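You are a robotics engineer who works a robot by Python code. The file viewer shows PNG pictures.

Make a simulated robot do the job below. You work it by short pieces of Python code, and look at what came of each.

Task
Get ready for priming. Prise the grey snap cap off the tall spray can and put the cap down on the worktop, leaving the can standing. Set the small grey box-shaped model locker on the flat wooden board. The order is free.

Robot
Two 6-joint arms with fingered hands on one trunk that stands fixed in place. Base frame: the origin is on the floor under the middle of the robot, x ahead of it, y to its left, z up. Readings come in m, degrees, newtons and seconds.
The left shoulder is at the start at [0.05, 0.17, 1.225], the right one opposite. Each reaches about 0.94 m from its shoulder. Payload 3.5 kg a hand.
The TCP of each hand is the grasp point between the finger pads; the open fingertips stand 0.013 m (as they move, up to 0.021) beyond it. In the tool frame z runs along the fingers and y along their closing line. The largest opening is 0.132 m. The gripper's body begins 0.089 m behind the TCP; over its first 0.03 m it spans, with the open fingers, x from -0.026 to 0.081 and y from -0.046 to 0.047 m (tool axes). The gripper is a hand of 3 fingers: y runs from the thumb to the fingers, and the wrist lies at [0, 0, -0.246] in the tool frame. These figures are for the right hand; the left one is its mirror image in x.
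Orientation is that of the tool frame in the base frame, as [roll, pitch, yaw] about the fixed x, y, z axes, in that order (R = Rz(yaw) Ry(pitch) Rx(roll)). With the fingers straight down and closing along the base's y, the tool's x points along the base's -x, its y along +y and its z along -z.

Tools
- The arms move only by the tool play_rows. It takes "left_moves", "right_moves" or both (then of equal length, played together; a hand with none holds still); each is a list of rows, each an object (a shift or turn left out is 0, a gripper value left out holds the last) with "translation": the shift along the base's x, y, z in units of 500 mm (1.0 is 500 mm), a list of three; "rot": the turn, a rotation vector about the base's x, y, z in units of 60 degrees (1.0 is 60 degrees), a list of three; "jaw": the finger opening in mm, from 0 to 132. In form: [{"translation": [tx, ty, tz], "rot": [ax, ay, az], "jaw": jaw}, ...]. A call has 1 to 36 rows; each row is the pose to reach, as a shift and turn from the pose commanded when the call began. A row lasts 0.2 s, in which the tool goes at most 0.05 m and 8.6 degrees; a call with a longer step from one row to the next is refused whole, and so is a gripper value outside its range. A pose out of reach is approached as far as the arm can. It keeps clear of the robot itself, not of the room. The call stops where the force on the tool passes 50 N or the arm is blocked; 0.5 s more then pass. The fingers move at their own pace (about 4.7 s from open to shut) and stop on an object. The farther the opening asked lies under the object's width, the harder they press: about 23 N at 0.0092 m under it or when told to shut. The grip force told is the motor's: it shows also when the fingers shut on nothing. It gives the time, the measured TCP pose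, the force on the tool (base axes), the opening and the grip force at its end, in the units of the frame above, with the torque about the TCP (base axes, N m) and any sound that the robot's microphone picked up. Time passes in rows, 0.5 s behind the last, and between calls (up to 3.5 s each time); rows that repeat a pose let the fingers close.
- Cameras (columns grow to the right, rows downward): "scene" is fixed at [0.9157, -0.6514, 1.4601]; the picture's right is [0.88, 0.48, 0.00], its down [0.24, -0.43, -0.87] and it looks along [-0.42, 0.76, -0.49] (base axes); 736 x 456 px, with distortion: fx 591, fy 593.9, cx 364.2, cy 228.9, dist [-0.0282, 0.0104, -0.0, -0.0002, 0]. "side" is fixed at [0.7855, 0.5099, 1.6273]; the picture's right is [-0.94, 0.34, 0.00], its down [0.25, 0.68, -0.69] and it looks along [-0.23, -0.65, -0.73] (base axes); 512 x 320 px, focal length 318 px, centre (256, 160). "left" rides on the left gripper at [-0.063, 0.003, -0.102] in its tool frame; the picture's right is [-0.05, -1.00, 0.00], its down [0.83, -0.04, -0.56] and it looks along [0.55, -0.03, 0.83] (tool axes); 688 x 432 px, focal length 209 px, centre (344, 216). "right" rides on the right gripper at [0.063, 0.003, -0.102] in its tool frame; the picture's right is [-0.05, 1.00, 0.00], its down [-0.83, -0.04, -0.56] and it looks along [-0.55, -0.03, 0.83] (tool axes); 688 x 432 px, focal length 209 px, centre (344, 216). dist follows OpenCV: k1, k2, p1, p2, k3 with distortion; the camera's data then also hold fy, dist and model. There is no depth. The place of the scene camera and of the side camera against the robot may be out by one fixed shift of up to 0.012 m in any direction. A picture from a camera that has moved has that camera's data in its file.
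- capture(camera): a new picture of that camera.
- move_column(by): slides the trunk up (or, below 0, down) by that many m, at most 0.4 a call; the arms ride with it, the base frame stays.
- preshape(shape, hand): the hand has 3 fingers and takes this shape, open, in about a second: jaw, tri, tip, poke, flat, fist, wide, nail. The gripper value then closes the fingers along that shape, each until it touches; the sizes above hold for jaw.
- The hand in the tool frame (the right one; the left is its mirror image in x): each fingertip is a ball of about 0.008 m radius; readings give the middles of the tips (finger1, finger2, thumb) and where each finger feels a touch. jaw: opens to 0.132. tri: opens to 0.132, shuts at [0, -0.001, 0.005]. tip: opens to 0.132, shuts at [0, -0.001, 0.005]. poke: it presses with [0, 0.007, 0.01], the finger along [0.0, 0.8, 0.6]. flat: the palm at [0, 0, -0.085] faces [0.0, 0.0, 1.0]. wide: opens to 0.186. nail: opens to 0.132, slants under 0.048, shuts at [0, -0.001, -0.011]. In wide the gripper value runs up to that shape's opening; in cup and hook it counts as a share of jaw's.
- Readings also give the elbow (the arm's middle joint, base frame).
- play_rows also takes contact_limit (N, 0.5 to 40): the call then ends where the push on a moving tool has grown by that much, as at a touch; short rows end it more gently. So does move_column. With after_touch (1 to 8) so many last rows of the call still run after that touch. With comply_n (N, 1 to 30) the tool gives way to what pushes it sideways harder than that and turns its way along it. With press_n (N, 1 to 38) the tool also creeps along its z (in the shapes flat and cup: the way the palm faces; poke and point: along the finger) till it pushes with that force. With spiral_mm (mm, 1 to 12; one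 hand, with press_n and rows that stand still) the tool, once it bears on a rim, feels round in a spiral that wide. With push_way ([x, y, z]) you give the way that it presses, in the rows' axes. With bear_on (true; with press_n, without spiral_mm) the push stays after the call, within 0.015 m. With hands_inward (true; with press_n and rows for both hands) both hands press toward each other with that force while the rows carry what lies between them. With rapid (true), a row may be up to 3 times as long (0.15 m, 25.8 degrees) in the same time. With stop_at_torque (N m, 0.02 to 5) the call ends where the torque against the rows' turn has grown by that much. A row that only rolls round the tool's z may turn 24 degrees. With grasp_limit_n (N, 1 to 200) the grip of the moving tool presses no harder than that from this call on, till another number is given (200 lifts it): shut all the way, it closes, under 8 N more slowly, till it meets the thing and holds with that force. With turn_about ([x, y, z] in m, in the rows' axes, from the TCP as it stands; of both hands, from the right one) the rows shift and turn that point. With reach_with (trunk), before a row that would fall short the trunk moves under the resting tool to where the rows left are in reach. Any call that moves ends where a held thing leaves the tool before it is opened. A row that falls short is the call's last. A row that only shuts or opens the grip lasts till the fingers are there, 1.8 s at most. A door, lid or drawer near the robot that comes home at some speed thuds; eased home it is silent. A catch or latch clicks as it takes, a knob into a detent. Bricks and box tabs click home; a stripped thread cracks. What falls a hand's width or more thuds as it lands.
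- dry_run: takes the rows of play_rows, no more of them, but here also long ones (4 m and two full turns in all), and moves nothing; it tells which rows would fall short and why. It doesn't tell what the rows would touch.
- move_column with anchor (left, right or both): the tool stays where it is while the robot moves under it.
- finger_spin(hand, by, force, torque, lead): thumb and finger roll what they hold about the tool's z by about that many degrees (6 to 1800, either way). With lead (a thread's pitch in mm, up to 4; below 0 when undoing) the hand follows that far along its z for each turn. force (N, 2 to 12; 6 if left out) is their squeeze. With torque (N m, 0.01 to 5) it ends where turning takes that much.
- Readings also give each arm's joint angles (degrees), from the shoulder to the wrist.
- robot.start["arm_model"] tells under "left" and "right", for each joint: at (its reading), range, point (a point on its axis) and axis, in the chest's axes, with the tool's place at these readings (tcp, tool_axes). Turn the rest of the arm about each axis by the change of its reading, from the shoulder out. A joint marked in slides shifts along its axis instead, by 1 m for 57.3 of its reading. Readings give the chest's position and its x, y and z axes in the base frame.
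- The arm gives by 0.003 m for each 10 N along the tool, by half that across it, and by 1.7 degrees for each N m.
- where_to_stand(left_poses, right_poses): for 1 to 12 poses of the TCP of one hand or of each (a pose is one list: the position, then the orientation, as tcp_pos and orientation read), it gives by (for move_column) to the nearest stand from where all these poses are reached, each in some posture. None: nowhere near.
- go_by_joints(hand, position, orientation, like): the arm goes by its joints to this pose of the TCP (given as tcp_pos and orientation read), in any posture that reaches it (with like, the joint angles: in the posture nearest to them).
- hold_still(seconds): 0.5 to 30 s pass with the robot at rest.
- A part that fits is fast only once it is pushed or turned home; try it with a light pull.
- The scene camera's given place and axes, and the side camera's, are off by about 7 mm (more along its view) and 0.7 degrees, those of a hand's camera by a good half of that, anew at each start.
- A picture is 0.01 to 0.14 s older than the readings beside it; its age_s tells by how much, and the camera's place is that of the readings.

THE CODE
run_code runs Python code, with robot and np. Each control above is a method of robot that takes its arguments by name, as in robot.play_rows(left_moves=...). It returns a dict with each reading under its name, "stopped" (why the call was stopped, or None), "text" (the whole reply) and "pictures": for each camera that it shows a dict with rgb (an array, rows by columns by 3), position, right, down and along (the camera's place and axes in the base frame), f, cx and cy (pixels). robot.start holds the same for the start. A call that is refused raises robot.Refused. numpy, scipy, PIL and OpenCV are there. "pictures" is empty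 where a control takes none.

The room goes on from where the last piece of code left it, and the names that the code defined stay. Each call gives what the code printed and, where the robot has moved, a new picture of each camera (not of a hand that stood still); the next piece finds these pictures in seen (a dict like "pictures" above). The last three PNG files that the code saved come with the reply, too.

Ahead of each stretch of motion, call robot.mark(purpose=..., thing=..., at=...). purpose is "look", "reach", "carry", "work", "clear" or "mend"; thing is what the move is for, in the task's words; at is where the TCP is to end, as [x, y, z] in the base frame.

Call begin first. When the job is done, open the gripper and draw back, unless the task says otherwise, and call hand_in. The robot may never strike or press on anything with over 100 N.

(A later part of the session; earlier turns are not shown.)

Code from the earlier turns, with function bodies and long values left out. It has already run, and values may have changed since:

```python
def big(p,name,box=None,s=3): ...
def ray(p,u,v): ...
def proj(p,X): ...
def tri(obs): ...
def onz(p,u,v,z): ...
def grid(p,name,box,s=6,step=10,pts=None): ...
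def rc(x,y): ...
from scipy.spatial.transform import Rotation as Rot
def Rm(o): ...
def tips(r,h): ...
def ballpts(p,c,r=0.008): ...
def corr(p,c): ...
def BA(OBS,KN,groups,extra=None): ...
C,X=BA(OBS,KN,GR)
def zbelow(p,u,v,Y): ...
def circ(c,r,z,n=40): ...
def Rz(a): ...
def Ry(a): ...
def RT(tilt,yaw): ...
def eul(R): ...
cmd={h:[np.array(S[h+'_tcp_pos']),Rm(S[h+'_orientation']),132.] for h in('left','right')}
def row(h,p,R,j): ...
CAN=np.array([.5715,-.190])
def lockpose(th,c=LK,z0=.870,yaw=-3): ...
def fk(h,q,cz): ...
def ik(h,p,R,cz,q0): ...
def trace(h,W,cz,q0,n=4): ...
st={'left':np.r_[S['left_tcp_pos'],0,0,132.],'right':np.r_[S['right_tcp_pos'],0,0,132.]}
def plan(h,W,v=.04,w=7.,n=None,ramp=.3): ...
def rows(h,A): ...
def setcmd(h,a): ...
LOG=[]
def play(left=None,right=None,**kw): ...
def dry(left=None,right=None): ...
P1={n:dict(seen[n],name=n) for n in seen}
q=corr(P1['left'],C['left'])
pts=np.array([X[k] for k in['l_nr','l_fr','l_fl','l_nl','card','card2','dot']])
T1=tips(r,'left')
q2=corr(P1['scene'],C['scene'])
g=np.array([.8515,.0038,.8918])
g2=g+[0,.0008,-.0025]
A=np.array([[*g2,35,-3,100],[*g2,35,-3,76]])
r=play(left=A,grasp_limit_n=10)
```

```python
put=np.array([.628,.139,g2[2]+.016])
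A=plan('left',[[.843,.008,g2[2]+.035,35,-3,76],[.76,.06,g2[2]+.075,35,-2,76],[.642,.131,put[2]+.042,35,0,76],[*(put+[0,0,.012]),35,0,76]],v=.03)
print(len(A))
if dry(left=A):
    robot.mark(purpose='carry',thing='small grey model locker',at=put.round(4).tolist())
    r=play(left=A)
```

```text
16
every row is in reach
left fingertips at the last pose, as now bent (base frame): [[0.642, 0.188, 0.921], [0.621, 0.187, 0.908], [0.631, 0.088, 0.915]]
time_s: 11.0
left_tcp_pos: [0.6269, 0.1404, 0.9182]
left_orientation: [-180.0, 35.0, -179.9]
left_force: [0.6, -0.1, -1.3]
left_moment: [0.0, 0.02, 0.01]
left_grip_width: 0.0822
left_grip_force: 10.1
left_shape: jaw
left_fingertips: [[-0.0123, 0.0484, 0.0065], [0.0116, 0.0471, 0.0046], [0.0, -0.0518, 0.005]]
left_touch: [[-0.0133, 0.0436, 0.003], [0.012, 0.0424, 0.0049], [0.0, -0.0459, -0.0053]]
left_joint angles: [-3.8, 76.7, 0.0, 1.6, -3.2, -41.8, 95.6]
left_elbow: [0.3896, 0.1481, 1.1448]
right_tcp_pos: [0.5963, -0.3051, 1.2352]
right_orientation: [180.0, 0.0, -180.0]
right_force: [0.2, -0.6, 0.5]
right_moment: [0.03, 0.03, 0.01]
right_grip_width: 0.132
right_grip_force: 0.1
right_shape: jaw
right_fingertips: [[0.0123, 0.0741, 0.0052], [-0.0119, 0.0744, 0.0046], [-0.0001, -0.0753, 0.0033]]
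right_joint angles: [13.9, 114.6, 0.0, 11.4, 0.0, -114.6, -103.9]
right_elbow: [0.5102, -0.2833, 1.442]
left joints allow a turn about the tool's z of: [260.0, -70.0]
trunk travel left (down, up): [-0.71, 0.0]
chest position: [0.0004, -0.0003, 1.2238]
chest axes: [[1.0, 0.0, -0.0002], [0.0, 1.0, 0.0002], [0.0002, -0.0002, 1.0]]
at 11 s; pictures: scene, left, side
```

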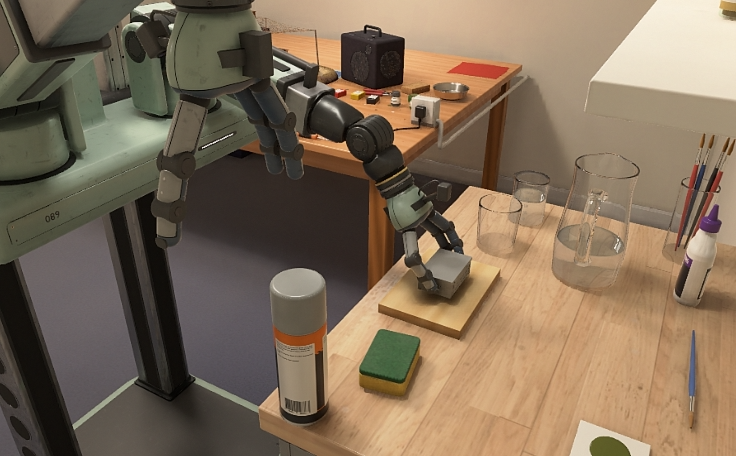

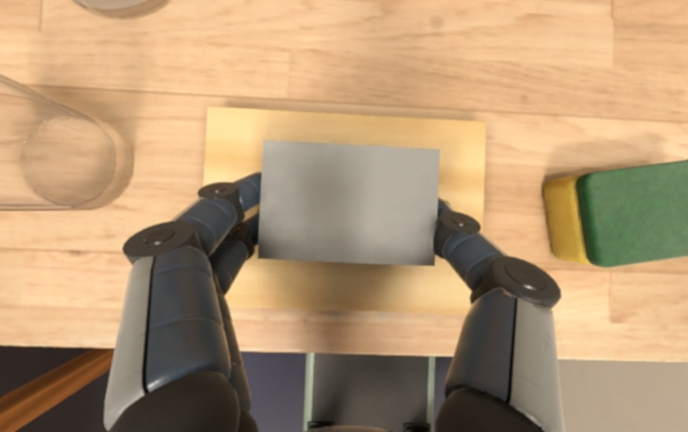

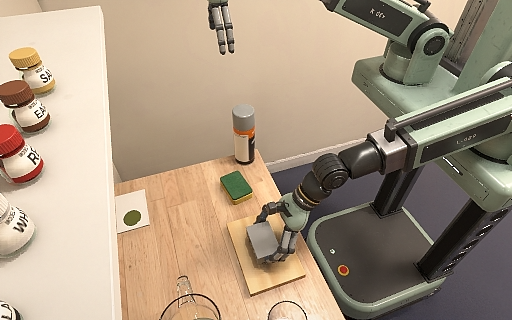

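```python
def line(h,d,n,jaw=None):
    A=np.tile(st[h],(n,1));A[:,:3]+=np.outer(np.arange(1,n+1)/n,d)
    if jaw is not None:A[:,5]=jaw
    return A
def sync(h,r):setcmd(h,np.r_[r[h+'_tcp_pos'],st[h][3:]])
r=play(left=line('left',[0,0,-.014],6),contact_limit=3)
print(r['stopped'])
if r['stopped']:sync('left',r)
```

```text
time_s: 12.9
left_tcp_pos: [0.6281, 0.1414, 0.9091]
left_orientation: [179.9, 34.9, 180.0]
left_force: [-0.1, -0.4, -1.0]
left_moment: [0.08, -0.01, 0.02]
left_grip_width: 0.0822
left_grip_force: 10.1
left_shape: jaw
left_fingertips: [[-0.0123, 0.0484, 0.0065], [0.0116, 0.0471, 0.0046], [0.0, -0.0518, 0.005]]
left_touch: [[-0.0128, 0.0438, 0.0028], [0.0116, 0.0423, 0.0063], [-0.0003, -0.046, -0.0045]]
left_joint angles: [-3.8, 75.5, 0.0, 1.9, -3.5, -40.7, 95.8]
left_elbow: [0.3898, 0.1427, 1.1392]
right_tcp_pos: [0.5962, -0.3051, 1.2351]
right_orientation: [180.0, 0.0, -180.0]
right_force: [-0.4, 0.6, 0.1]
right_moment: [-0.01, 0.0, 0.0]
right_grip_width: 0.132
right_grip_force: 0.1
right_shape: jaw
right_fingertips: [[0.0123, 0.0741, 0.0052], [-0.0119, 0.0744, 0.0046], [-0.0001, -0.0753, 0.0033]]
right_joint angles: [13.9, 114.6, 0.0, 11.4, 0.0, -114.6, -103.9]
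right_elbow: [0.5102, -0.2833, 1.442]
left joints allow a turn about the tool's z of: [260.0, -70.0]
trunk travel left (down, up): [-0.71, 0.0]
chest position: [0.0002, -0.0003, 1.2237]
chest axes: [[1.0, 0.0, -0.0001], [0.0, 1.0, 0.0002], [0.0001, -0.0002, 1.0]]
stopped in row 6 (left hand): the force on the tool changed by as much as was asked; the commanded pose now lies on the row's line, as far along as the tool got
stopped in row 6 (left hand): the force on the tool changed by as much as was asked; the commanded pose now lies on the row's line, as far along as the tool got
at 13 s; pictures: scene, left, side
```

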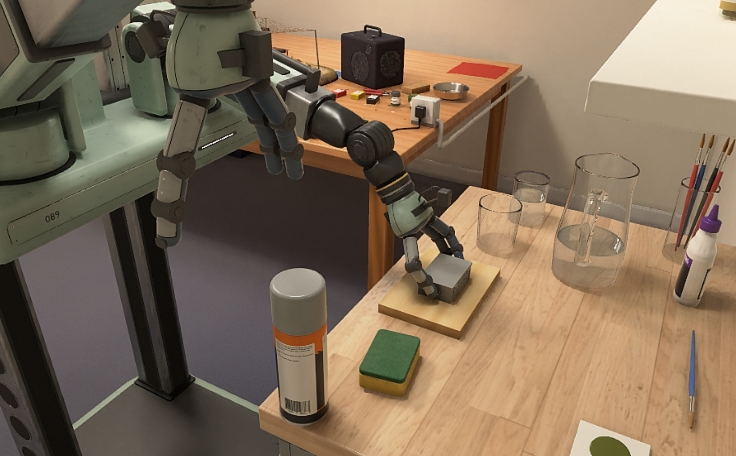

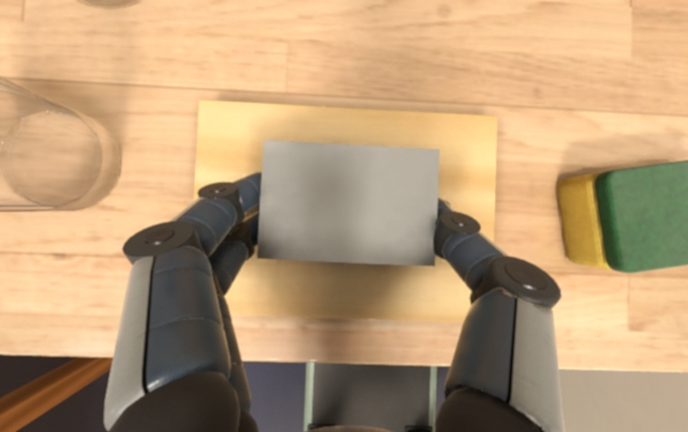

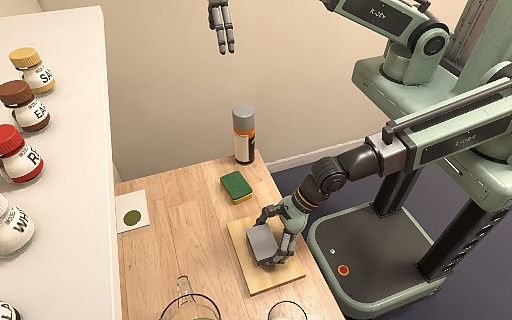

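```python
setcmd('left',[.628,.139,.9085,35,0,76])
YAW=-60;aa=RT(90,YAW)[:,2];cl=RT(90,YAW)[:,1]
hold=np.r_[CAN,.96]
save=st['left'].copy();st['left'][5]=104
A=plan('left',[[.629,.138,.955,36,0,106],[.660,.04,.977,60,-22,104],[.589,-.076,.966,82,-47,100],[*(hold-aa*.075),90,YAW,96]],v=.03,w=6.5)
st['left']=save
B=plan('right',[[*CAN,1.115,0,YAW,90]],n=len(A))
print(len(A))
q=np.array(r['left_joint angles'])
for a in A:
    R=RT(a[3],a[4]);q=ik('left',a[:3],R,1.224,q)
    tp=a[:3]+np.array([[0,a[5]/2000+.008,.005],[0,-a[5]/2000-.008,.005],[0,.07,-.03]])@R.T
    print(a.round(3),q.round(0),(np.linalg.norm(tp[:,:2]-CAN,axis=1)-.04).min().round(3))
dry(left=A,right=B)
```

```text
21
[  0.628   0.139   0.911  35.002   0.    104.108] [ -4.  76.  -0.   2.  -4. -41.  96.] 0.235
[  0.628   0.139   0.918  35.035   0.    104.432] [ -4.  76.  -0.   2.  -4. -42.  96.] 0.235
[  0.628   0.139   0.929  35.164   0.    104.97 ] [ -4.  78.  -0.   2.  -3. -43.  96.] 0.235
[  0.629   0.138   0.945  35.517   0.    105.684] [ -4.  80.  -0.   1.  -3. -44.  96.] 0.234
[  0.632   0.132   0.962  37.887  -1.134 105.91 ] [ -5.  81.  -0.   1.  -3. -43.  95.] 0.229
[  0.639   0.117   0.968  42.061  -4.68  105.62 ] [ -5.  80.  -0.   1.  -1. -38.  91.] 0.214
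[  0.646   0.098   0.972  46.673  -8.934 105.259] [ -6.  79.  -0.   1.   4. -32.  85.] 0.198
[  0.653   0.079   0.975  51.207 -13.272 104.873] [ -6.  77.  -0.   1.  12. -27.  75.] 0.181
[  0.658   0.059   0.976  55.687 -17.665 104.457] [ -7.  75.  -0.   1.  25. -22.  61.] 0.164
[  0.66    0.039   0.977  60.112 -22.114 103.987] [ -7.  73.  -0.   1.  44. -19.  40.] 0.146
[  0.656   0.018   0.976  64.486 -26.613 103.442] [ -7.  71.  -0.   1.  67. -19.  16.] 0.125
[  0.645  -0.003   0.975  68.8   -31.169 102.821] [ -8.  68.  -0.   1.  87. -22.  -6.] 0.101
[  0.63   -0.026   0.972  73.013 -35.818 102.108] [ -8.  65.  -0.   1. 101. -27. -21.] 0.077
[  0.613  -0.048   0.969  77.08  -40.597 101.279] [ -9.  63.  -0.   1. 110. -33. -31.] 0.054
[  0.594  -0.07    0.967  80.94  -45.543 100.309] [-10.  60.  -0.   1. 115. -39. -37.] 0.037
[  0.578  -0.088   0.965  84.08  -50.028  99.253] [-11.  58.  -0.   1. 117. -45. -40.] 0.03
[  0.563  -0.102   0.963  86.392 -53.677  98.158] [-11.  57.  -0.   2. 118. -49. -42.] 0.032
[  0.55   -0.112   0.962  88.033 -56.457  97.233] [-12.  56.  -0.   2. 118. -53. -43.] 0.038
[  0.541  -0.119   0.961  89.142 -58.427  96.551] [-12.  55.  -0.   2. 118. -55. -44.] 0.044
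[  0.536  -0.124   0.96   89.788 -59.607  96.138] [-13.  55.  -0.   2. 118. -56. -44.] 0.048
[  0.534  -0.125   0.96   90.    -60.     96.   ] [-13.  54.  -0.   2. 118. -56. -44.] 0.05
every row is in reach
left fingertips at the last pose, as now bent (base frame): [[0.579, -0.105, 0.972], [0.578, -0.105, 0.948], [0.492, -0.154, 0.96]]
right fingertips at the last pose, as now bent (base frame): [[0.63, -0.143, 1.111], [0.642, -0.164, 1.111], [0.507, -0.228, 1.112]]
at 13 s; pictures: scene, side
```

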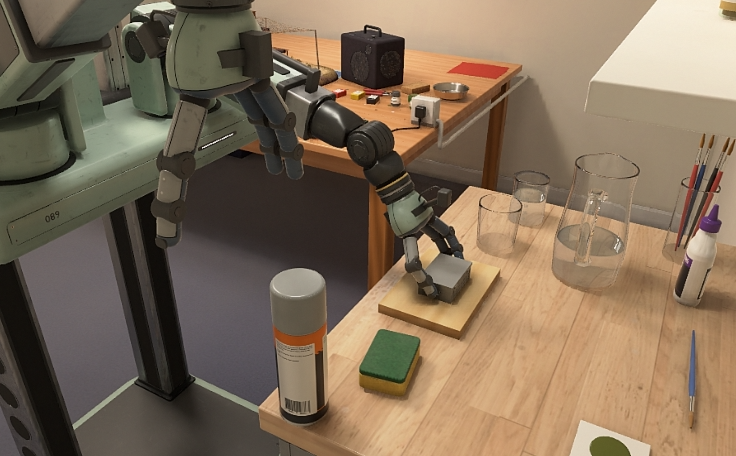

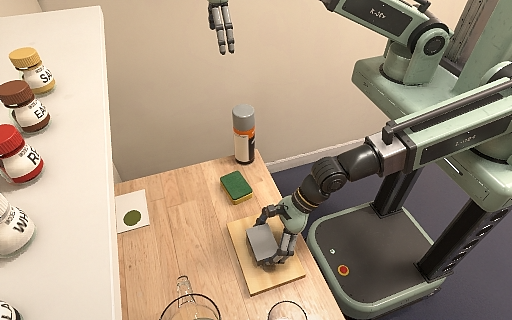

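```python
robot.mark(purpose='clear',thing='small grey model locker',at=[.628,.139,.9085])
r=robot.play_rows(left_moves=[{'jaw':106}]);setcmd('left',np.r_[st['left'][:5],106])
print(r['left_grip_width'],r.get('left_touch'),r['stopped'])
if r['left_grip_width']>.1:
    A=plan('left',[[.629,.138,.955,36,0,106],[.660,.04,.977,60,-22,104],[.587,-.074,.966,82,-47,100],[*(hold-aa*.075),90,YAW,96]],v=.03,w=5.5,n=26)
    B=plan('right',[[*CAN,1.115,0,YAW,90]],n=len(A))
    robot.mark(purpose='reach',thing='tall spray can',at=hold.tolist())
    r=play(left=A,right=B);print(st)
```

```text
0.1071 None None
time_s: 19.7
left_tcp_pos: [0.5323, -0.1244, 0.9608]
left_orientation: [-171.0, 89.7, 129.2]
left_force: [-1.4, -0.5, -0.1]
left_moment: [0.01, -0.03, 0.01]
left_grip_width: 0.0962
left_grip_force: 0.0
left_shape: jaw
left_fingertips: [[-0.0124, 0.0564, 0.0057], [0.0118, 0.0564, 0.0048], [-0.0002, -0.057, 0.004]]
left_joint angles: [-12.6, 54.5, 0.0, 1.8, 118.1, -56.2, -44.0]
left_elbow: [0.328, 0.1064, 1.0222]
right_tcp_pos: [0.5713, -0.1904, 1.1159]
right_orientation: [-179.8, 0.2, 120.0]
right_force: [-0.3, 0.5, -0.2]
right_moment: [0.04, 0.0, 0.03]
right_grip_width: 0.0906
right_grip_force: 0.0
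right_shape: jaw
right_fingertips: [[0.0123, 0.0533, 0.0054], [-0.0122, 0.0528, 0.0052], [-0.0006, -0.0536, 0.0038]]
right_joint angles: [2.1, 104.8, 0.0, 6.8, -0.3, -104.8, -32.2]
right_elbow: [0.475, -0.1881, 1.3391]
left joints allow a turn about the tool's z of: [120.0, -210.0]
right joints allow a turn about the tool's z of: [200.0, -140.0]
trunk travel left (down, up): [-0.71, 0.0]
chest position: [0.0001, -0.0003, 1.2238]
chest axes: [[1.0, 0.0, 0.0], [0.0, 1.0, 0.0002], [0.0, -0.0002, 1.0]]
{'left': array([  0.534     ,  -0.12504809,   0.96      ,  90.        , -60.        ,  96.        ]), 'right': array([  0.5715,  -0.19  ,   1.115 ,   0.    , -60.    ,  90.    ])}
at 20 s; pictures: scene, right, left, side
```

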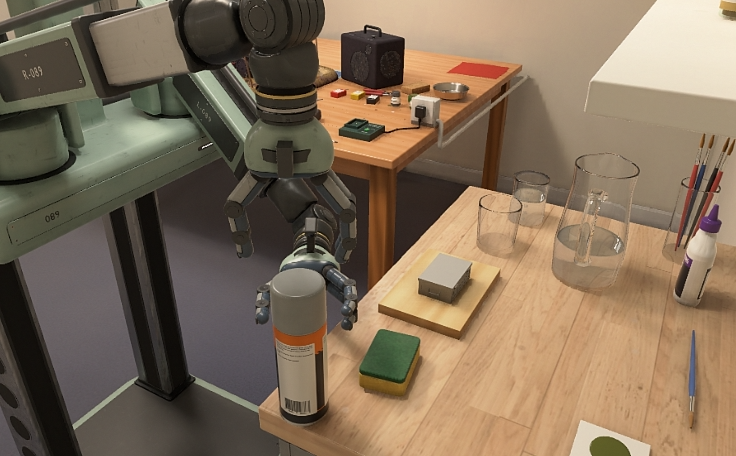

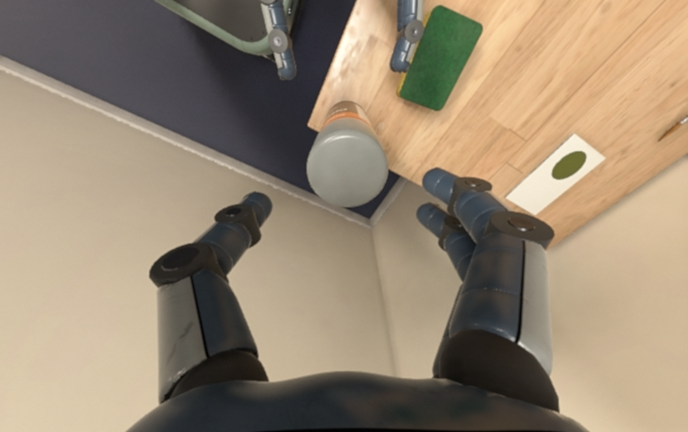

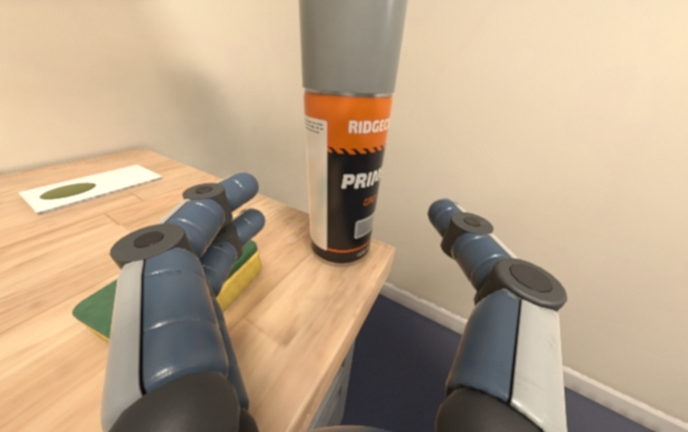

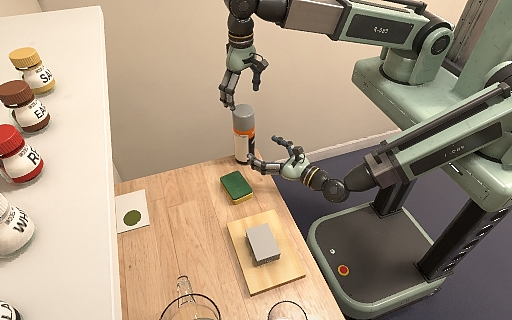

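```python
def cur():return {n:corr(dict(seen[n],name=n),C[n]) for n in seen}
Q2=cur()
pts=np.vstack([circ(CAN,.032,z) for z in(.87,1.016,1.065)])
TT=np.vstack([tips(r,'left'),tips(r,'right')])
grid(Q2['left'],'a.png',(200,0,480,280),4,20,pts=np.vstack([pts]+[ballpts(Q2['left'],c) for c in TT[:3]]))
grid(Q2['right'],'b.png',(230,30,470,240),5,20,pts=np.vstack([pts]+[ballpts(Q2['right'],c) for c in TT]))
grid(Q2['scene'],'c.png',(220,220,380,440),5,20,pts=np.vstack([pts]+[ballpts(Q2['scene'],c) for c in TT]))
```

```text
at 20 s; pictures: a.png, b.png, c.png
```

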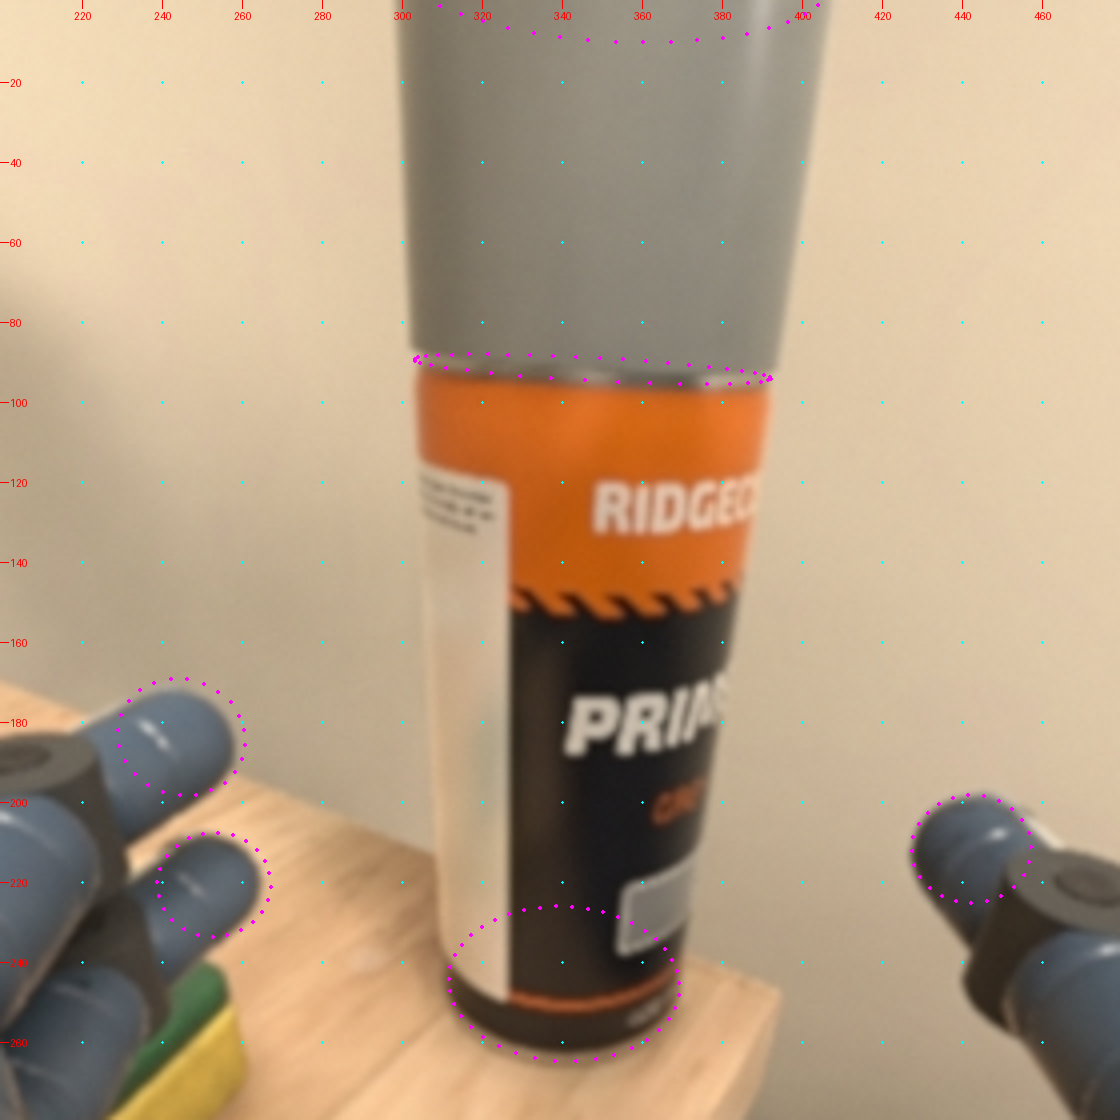

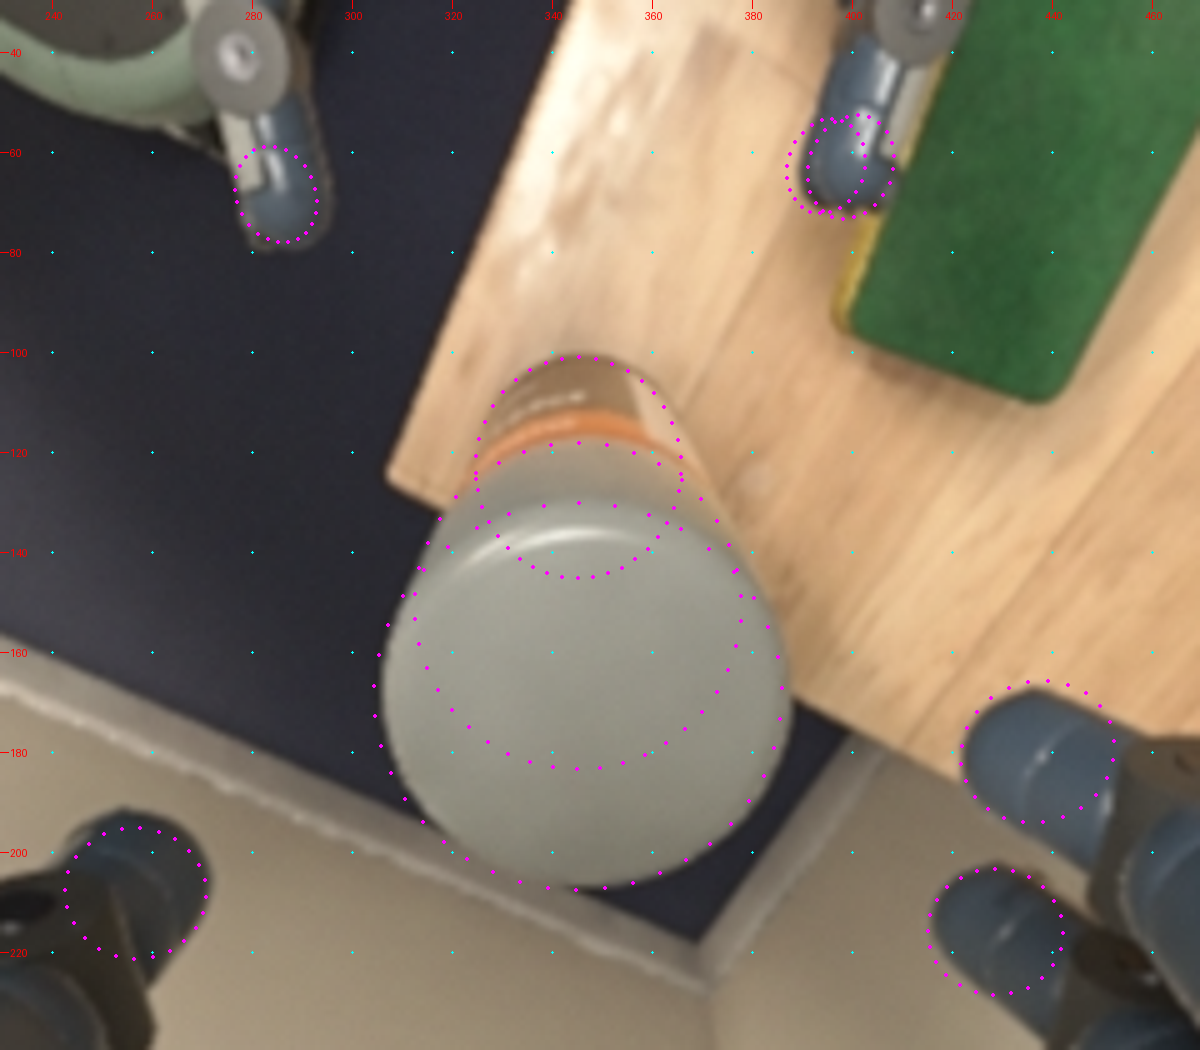

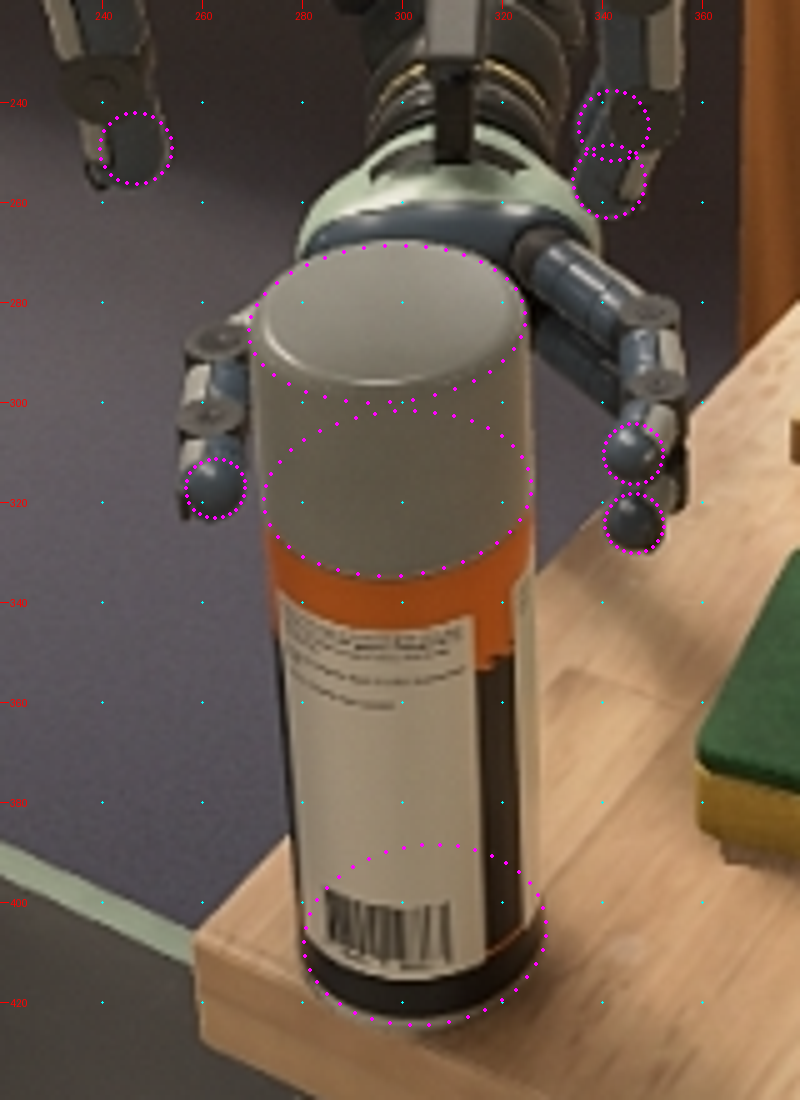

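```python
hl=hold+[.0015,.0003,0]-aa*.001
A=plan('left',[[*hl,90,YAW,82]],n=8)
B=plan('right',[[CAN[0]+.0005,CAN[1]+.0005,1.039,0,YAW,78]],n=8)
robot.mark(purpose='reach',thing='tall spray can and its grey snap cap',at=[.572,-.1895,1.039])
r=play(left=A,right=B);print(tips(r,'left'),tips(r,'right'))
for h in('left','right'):
    t=tips(r,h);m=(t[0]+t[1])/4+t[2]/2;print(h,(m-hold)@aa,(m-hold)@cl)
```

```text
time_s: 22.5
left_tcp_pos: [0.5711, -0.1885, 0.9605]
left_orientation: [-173.5, 89.7, 126.7]
left_force: [-0.6, 0.2, 0.5]
left_moment: [-0.05, -0.01, 0.01]
left_grip_width: 0.0818
left_grip_force: 0.1
left_shape: jaw
left_fingertips: [[-0.0115, 0.0488, 0.0049], [0.0118, 0.0495, 0.0053], [-0.0002, -0.0499, 0.0035]]
left_joint angles: [-20.1, 58.2, 0.0, 4.5, 122.2, -48.9, -44.0]
left_elbow: [0.3697, 0.0524, 1.0143]
right_tcp_pos: [0.5709, -0.1902, 1.0418]
right_orientation: [-179.8, 0.3, 120.0]
right_force: [0.1, -0.5, -0.2]
right_moment: [0.0, 0.0, 0.03]
right_grip_width: 0.0785
right_grip_force: 0.0
right_shape: jaw
right_fingertips: [[0.0121, 0.0473, 0.0051], [-0.0115, 0.047, 0.0048], [0.0, -0.0481, 0.0041]]
right_joint angles: [2.1, 96.9, 0.0, 6.0, -0.3, -97.0, -32.2]
right_elbow: [0.47, -0.1828, 1.276]
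left joints allow a turn about the tool's z of: [120.0, -210.0]
right joints allow a turn about the tool's z of: [200.0, -140.0]
trunk travel left (down, up): [-0.71, 0.0]
chest position: [0.0002, -0.0004, 1.2238]
chest axes: [[1.0, 0.0, -0.0001], [0.0, 1.0, 0.0002], [0.0001, -0.0002, 1.0]]
[[ 0.61577731 -0.16823574  0.97194543]
 [ 0.6165106  -0.16813151  0.94864325]
 [ 0.5297339  -0.21662652  0.96071137]] [[ 0.6058112  -0.15610416  1.03647164]
 [ 0.61735135 -0.17669019  1.03689625]
 [ 0.52924233 -0.21427484  1.03786798]]
left 0.002802317110126362 4.361043142955986e-05
right -0.00025310895262652176 -0.0011104075460620498
at 22 s; pictures: scene, right, left, side
```

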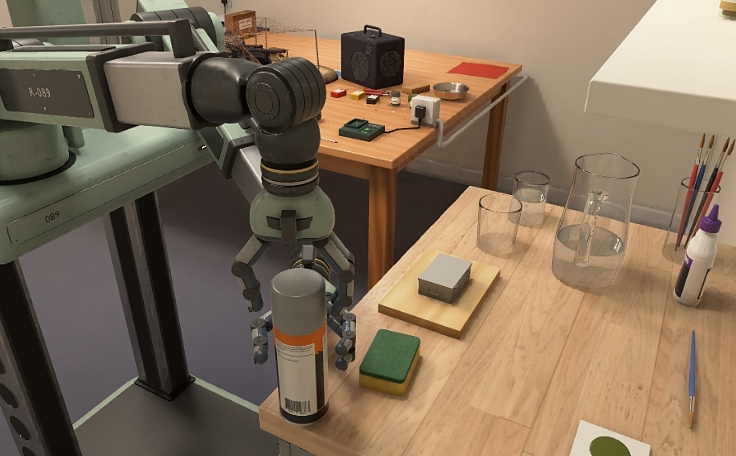

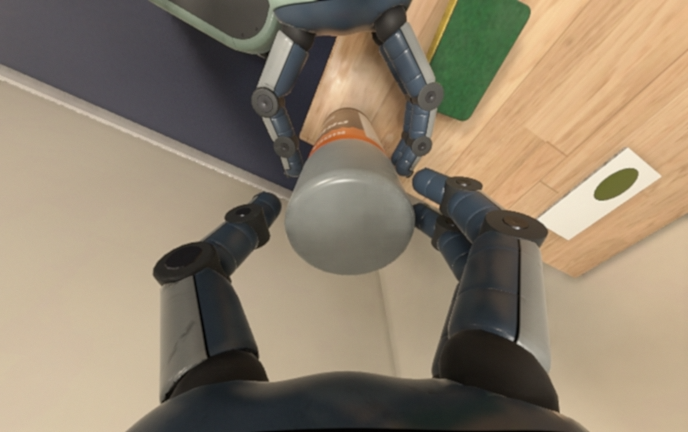

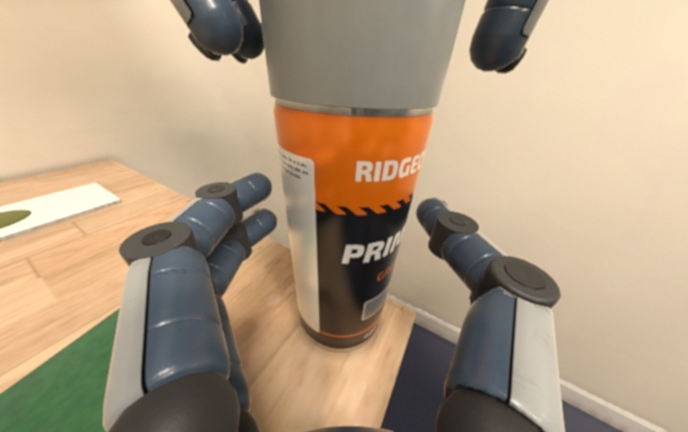

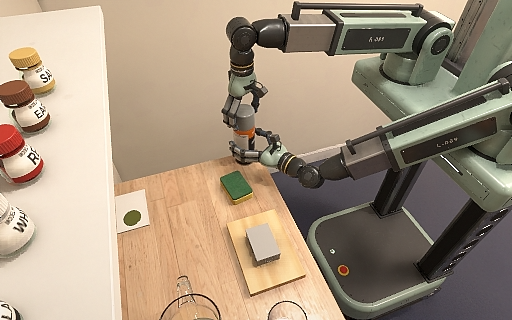

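```python
def brief(r):
    for h in('left','right'):
        print(h,r[h+'_tcp_pos'],r[h+'_orientation'],'F',r[h+'_force'],'M',r[h+'_moment'],'w',r[h+'_grip_width'],'g',r[h+'_grip_force'],'\n   tips',r[h+'_fingertips'],'\n   touch',r.get(h+'_touch'))
    print('stopped',r['stopped'],[l for l in r['text'].split('\n') if not l.startswith(('left','right','trunk','chest'))])
def jaw(h,j,**kw):
    r=robot.play_rows(**{h+'_moves':[{'jaw':j}]},**kw);st[h][5]=j;cmd[h][2]=j;brief(r);return r
r=jaw('left',45,grasp_limit_n=200)
if .055<r['left_grip_width']<.07 and r['left_grip_force']>10:
    r=jaw('right',42,grasp_limit_n=200)
```

```text
left [0.5733, -0.1904, 0.9611] [-173.9, 89.7, 126.4] F [0.5, -0.8, 0.3] M [0.02, 0.05, -0.01] w 0.0591 g 22.8 
   tips [[-0.0117, 0.0367, 0.0045], [0.0119, 0.0369, 0.0051], [-0.0002, -0.0389, 0.004]] 
   touch [[-0.0123, 0.0334, 0.0023], [0.0121, 0.0317, 0.0037], [-0.0001, -0.0333, 0.0028]]
right [0.5708, -0.1902, 1.0419] [-179.8, 0.3, 120.0] F [-0.2, -0.9, -0.2] M [0.0, 0.0, 0.02] w 0.0785 g 0.1 
   tips [[0.0121, 0.0473, 0.0051], [-0.0115, 0.047, 0.0048], [0.0, -0.0481, 0.0041]] 
   touch None
stopped None ['time_s: 23.6']
left [0.5735, -0.1901, 0.9611] [-173.6, 89.7, 126.5] F [0.8, -1.2, 0.9] M [-0.01, -0.04, 0.01] w 0.059 g 23.2 
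   tips [[-0.0117, 0.0367, 0.0045], [0.0119, 0.0369, 0.0051], [-0.0002, -0.0389, 0.004]] 
   touch [[-0.0128, 0.0321, 0.0028], [0.0112, 0.0309, 0.0035], [0.0007, -0.033, 0.0036]]
right [0.5711, -0.1899, 1.0415] [-179.9, 0.1, 120.1] F [-0.2, 1.4, 0.3] M [0.01, -0.02, -0.07] w 0.0576 g 23.3 
   tips [[0.0128, 0.0378, 0.0047], [-0.0116, 0.0374, 0.0053], [0.0, -0.0364, 0.0045]] 
   touch [[0.0111, 0.0329, 0.0054], [-0.0102, 0.0334, 0.0052], [-0.0015, -0.031, 0.004]]
stopped None ['time_s: 25.0']
at 25 s; pictures: scene, right, left, side
```

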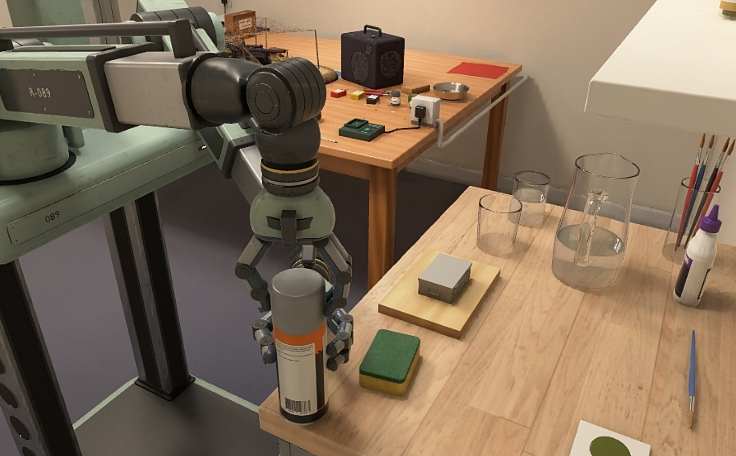

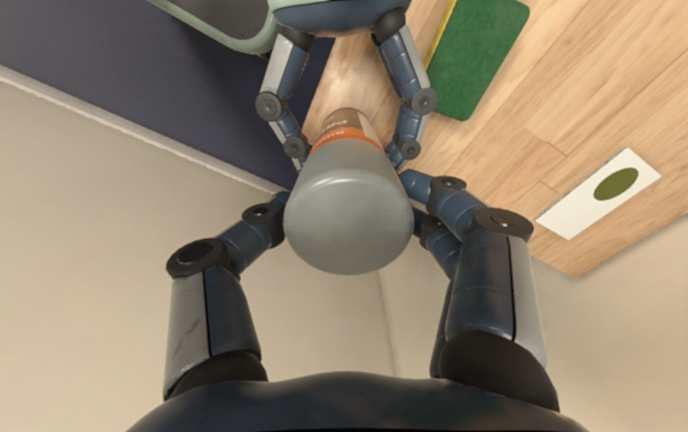

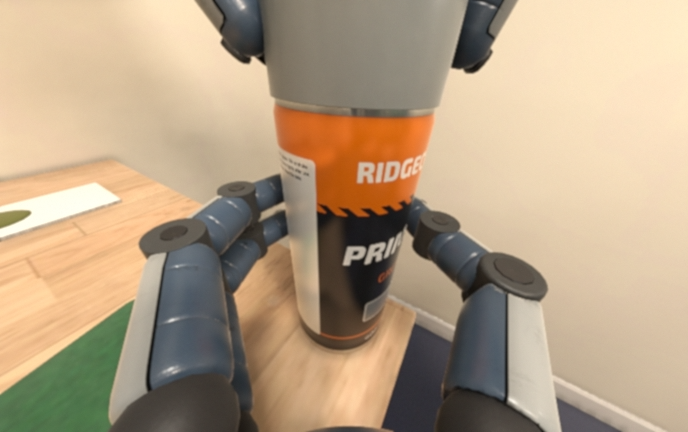

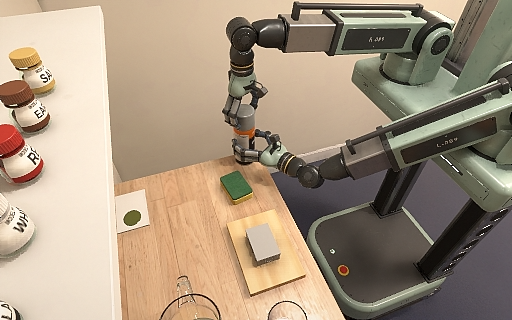

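```python
def playp(h,L,**kw):
    r=robot.play_rows(**{h+'_moves':[row(h,*x) for x in L]},**kw)
    cmd[h]=[np.array(L[-1][0]),L[-1][1],L[-1][2]];LOG.append(r);brief(r);return r
G0=[cmd['right'][0].copy(),cmd['right'][1].copy()]
grip0=r;Qg=cur()
piv=np.r_[CAN,1.017]+cl*.032
def prise(ang,lift):
    E=Rot.from_rotvec(-aa*np.radians(ang)).as_matrix()
    return (piv+E@(G0[0]-piv)+[0,0,lift],E@G0[1],42)
robot.mark(purpose='work',thing='grey snap cap',at=prise(4,.008)[0].round(4).tolist())
r=playp('right',[prise(4*t,.008*t) for t in np.linspace(0,1,9)[1:]])
```

```text
left [0.5733, -0.1899, 0.9611] [-174.6, 89.7, 125.7] F [0.5, -1.1, 0.5] M [0.03, 0.0, -0.01] w 0.0586 g 23.0 
   tips [[-0.0117, 0.0367, 0.0045], [0.0119, 0.0369, 0.0051], [-0.0002, -0.0389, 0.004]] 
   touch [[-0.0112, 0.0318, 0.0028], [0.0123, 0.0316, 0.0035], [-0.0011, -0.0329, 0.0023]]
right [0.573, -0.1895, 1.0507] [-176.0, 0.1, 119.8] F [-0.2, 0.3, -0.3] M [-0.01, -0.02, -0.03] w 0.0575 g 22.8 
   tips [[0.0128, 0.0378, 0.0047], [-0.0116, 0.0374, 0.0053], [0.0, -0.0364, 0.0045]] 
   touch [[0.0102, 0.0331, 0.0052], [-0.01, 0.0336, 0.0048], [-0.001, -0.0315, 0.0038]]
stopped None ['time_s: 27.0', 'heard: pop']
at 27 s; pictures: scene, right, side
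```

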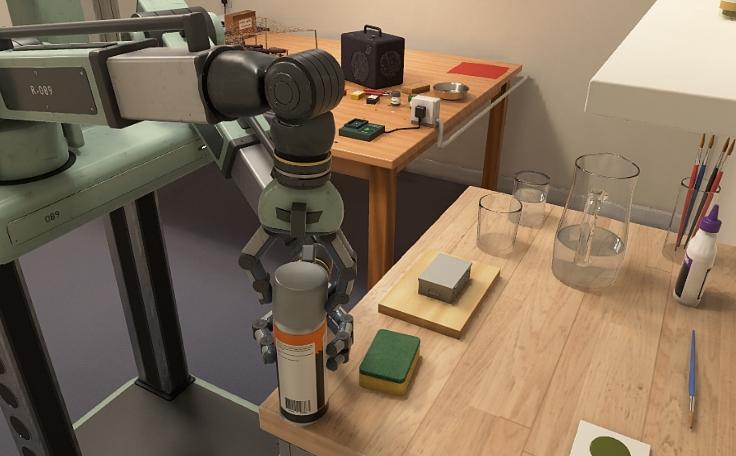

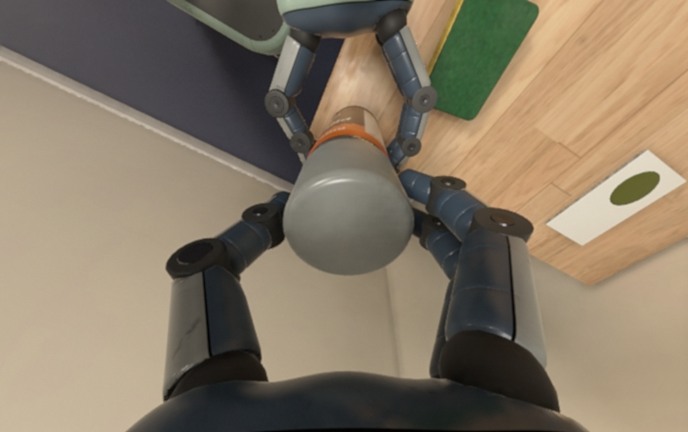

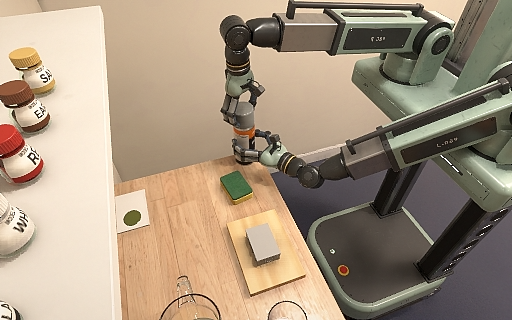

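```python
c=robot.capture(camera='left')['pictures']['left']
ql=corr(c,C['left'])
grid(ql,'a.png',(200,0,500,380),3,20,pts=np.vstack([circ(CAN,.032,z) for z in(.87,1.016)]))
r1=LOG[0];w=np.array(r1['left_tcp_pos'])-Rm(r1['left_orientation'])[:,2]*.246;sh=np.array([.05,.17,1.2245])
ax=np.linspace(sh,w,30)
grid(corr(P1['scene'],C['scene']),'b.png',(200,50,560,260),3,20,pts=np.vstack([ax,ax-[0,0.04,.05]]))
grid(cur()['scene'],'c.png',(220,220,380,440),5,20,pts=circ(CAN,.032,.87))
```

```text
at 27 s; pictures: a.png, b.png, c.png
```

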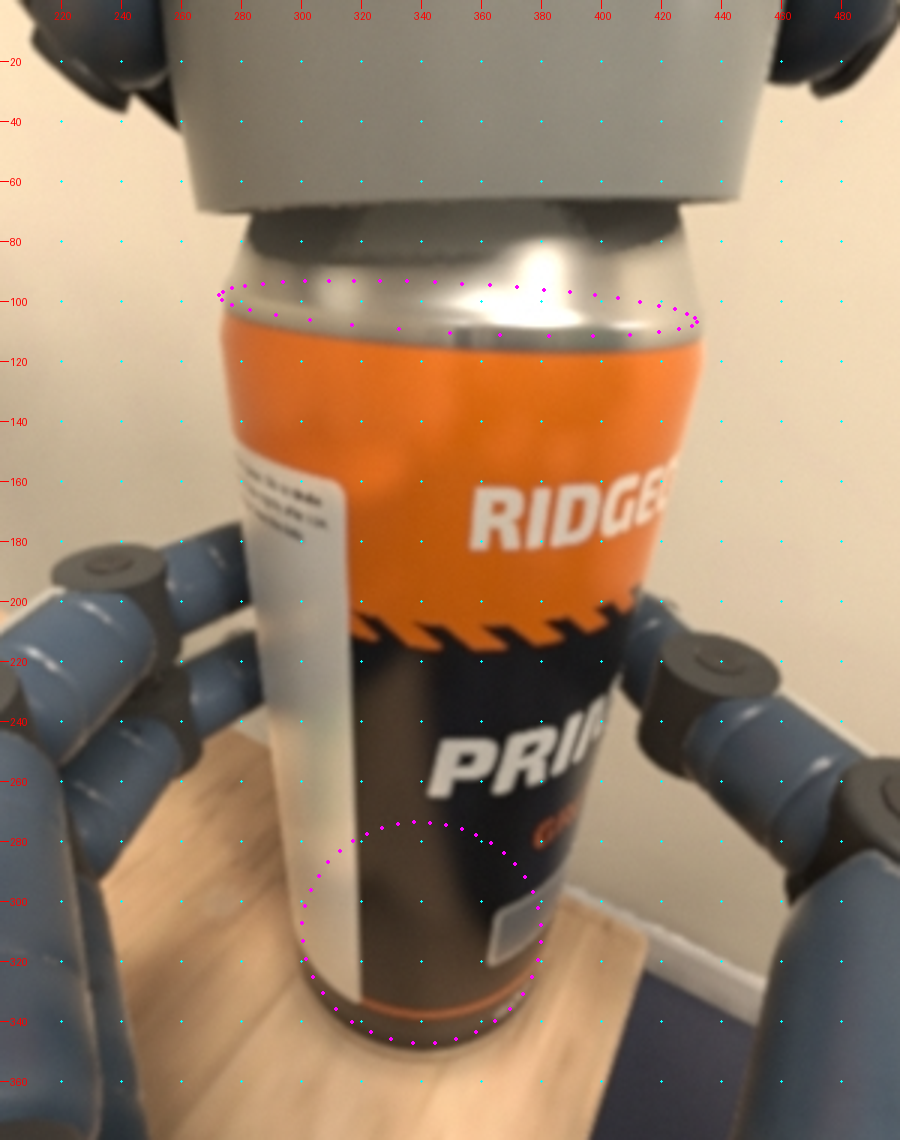

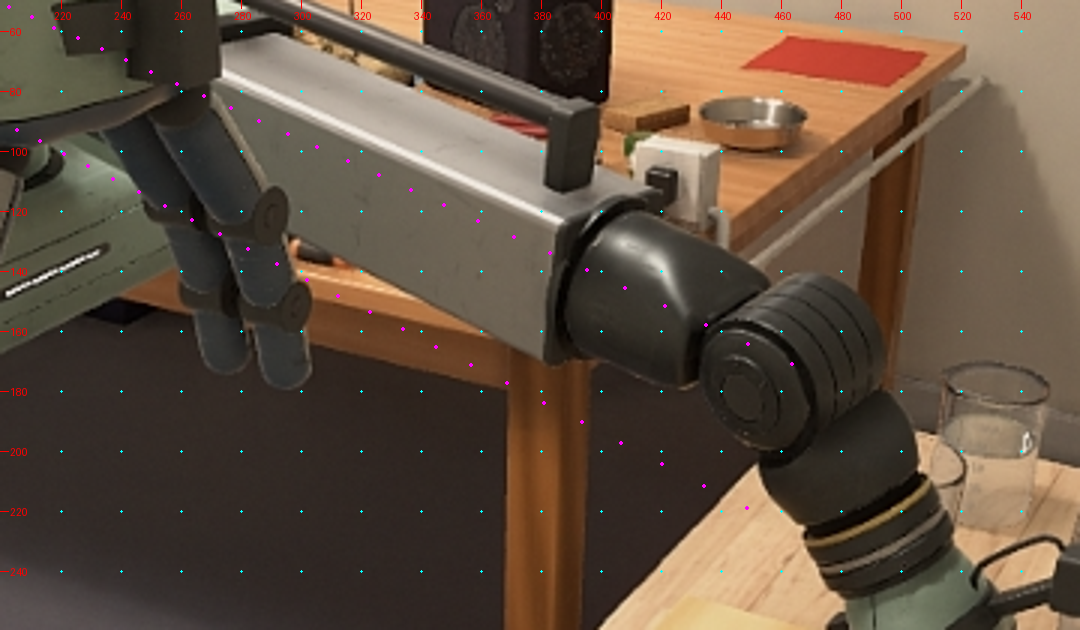

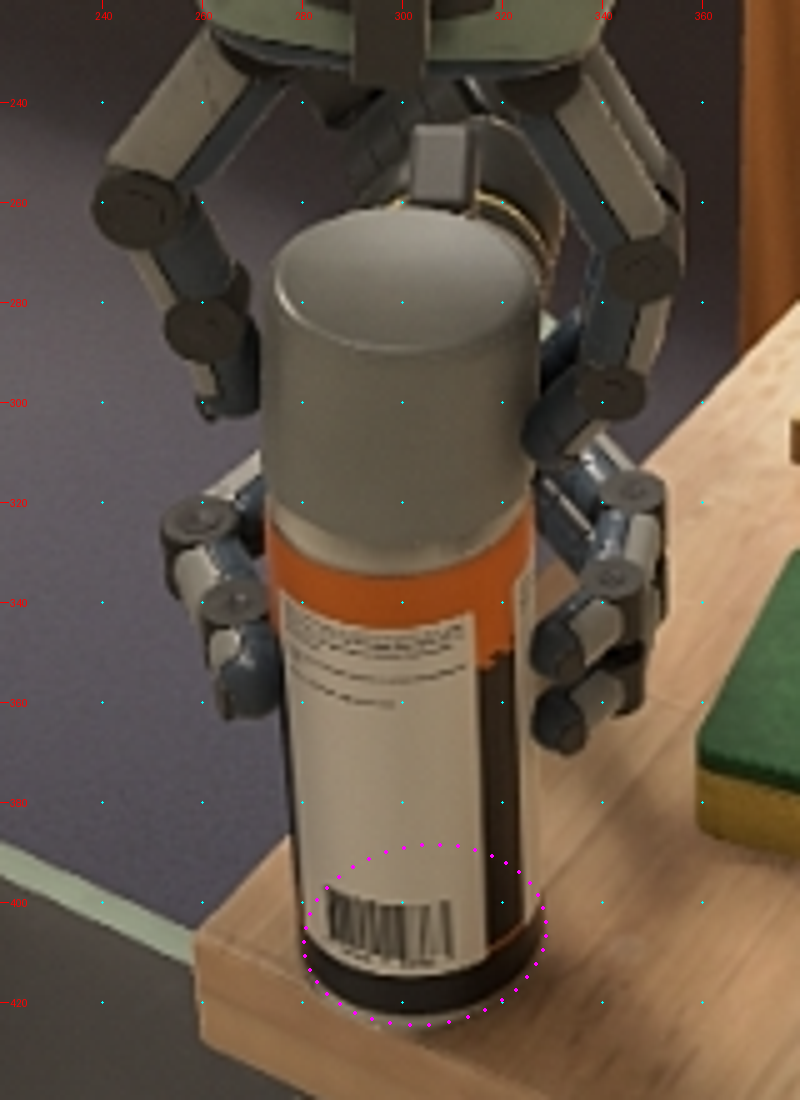

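```python
st['right']=np.r_[cmd['right'][0],0,YAW,42]
CP=np.array([.732,-.155])
A=plan('right',[[.574,-.1885,1.105,0,YAW,42],[.635,-.177,1.122,0,YAW,42],[.72,-.158,1.045,0,YAW,42],[*CP,.906,0,YAW,42]],v=.03)
L=[]
for a in A:
    k=len(L);t=np.clip((a[2]-st['right'][2])/.025,0,1) if k<8 else 1
    L.append((a[:3],Rot.from_rotvec(-aa*np.radians(4*(1-t))).as_matrix()@RT(0,YAW),42))
print(A[:,:3].round(3))
t=robot.dry_run(right_moves=[row('right',*x) for x in L])['text'];print(t)
if 'every row is in reach' in t:
    robot.mark(purpose='carry',thing='grey snap cap',at=[*CP.tolist(),.8945])
    r=playp('right',L);setcmd('right',A[-1])
```

```text
[[ 0.573 -0.189  1.052]
 [ 0.573 -0.189  1.059]
 [ 0.573 -0.189  1.072]
 [ 0.574 -0.189  1.09 ]
 [ 0.579 -0.188  1.11 ]
 [ 0.605 -0.183  1.118]
 [ 0.633 -0.177  1.122]
 [ 0.66  -0.172  1.115]
 [ 0.683 -0.167  1.099]
 [ 0.703 -0.162  1.078]
 [ 0.717 -0.159  1.054]
 [ 0.723 -0.157  1.025]
 [ 0.727 -0.156  0.997]
 [ 0.73  -0.156  0.969]
 [ 0.731 -0.155  0.946]
 [ 0.732 -0.155  0.929]
 [ 0.732 -0.155  0.916]
 [ 0.732 -0.155  0.909]
 [ 0.732 -0.155  0.906]]
every row is in reach
right fingertips at the last pose, as now bent (base frame): [[0.759, -0.126, 0.902], [0.771, -0.147, 0.902], [0.7, -0.174, 0.903]]
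left [0.5734, -0.1899, 0.9611] [-173.3, 89.6, 127.0] F [-0.4, -0.4, -0.2] M [0.0, 0.01, -0.04] w 0.0586 g 22.5 
   tips [[-0.0117, 0.0367, 0.0045], [0.0119, 0.0369, 0.0051], [-0.0002, -0.0389, 0.004]] 
   touch [[-0.0115, 0.0322, 0.0035], [0.0125, 0.0315, 0.0033], [0.0002, -0.0331, 0.0025]]
right [0.7336, -0.1568, 0.9071] [180.0, 0.0, 119.9] F [0.0, 0.2, -0.6] M [-0.02, -0.01, 0.02] w 0.0575 g 23.3 
   tips [[0.0128, 0.0378, 0.0047], [-0.0116, 0.0374, 0.0053], [0.0, -0.0364, 0.0045]] 
   touch [[0.0093, 0.0333, 0.005], [-0.0104, 0.0329, 0.0051], [-0.001, -0.0319, 0.004]]
stopped None ['time_s: 31.2']
at 31 s; pictures: scene, right, side
```

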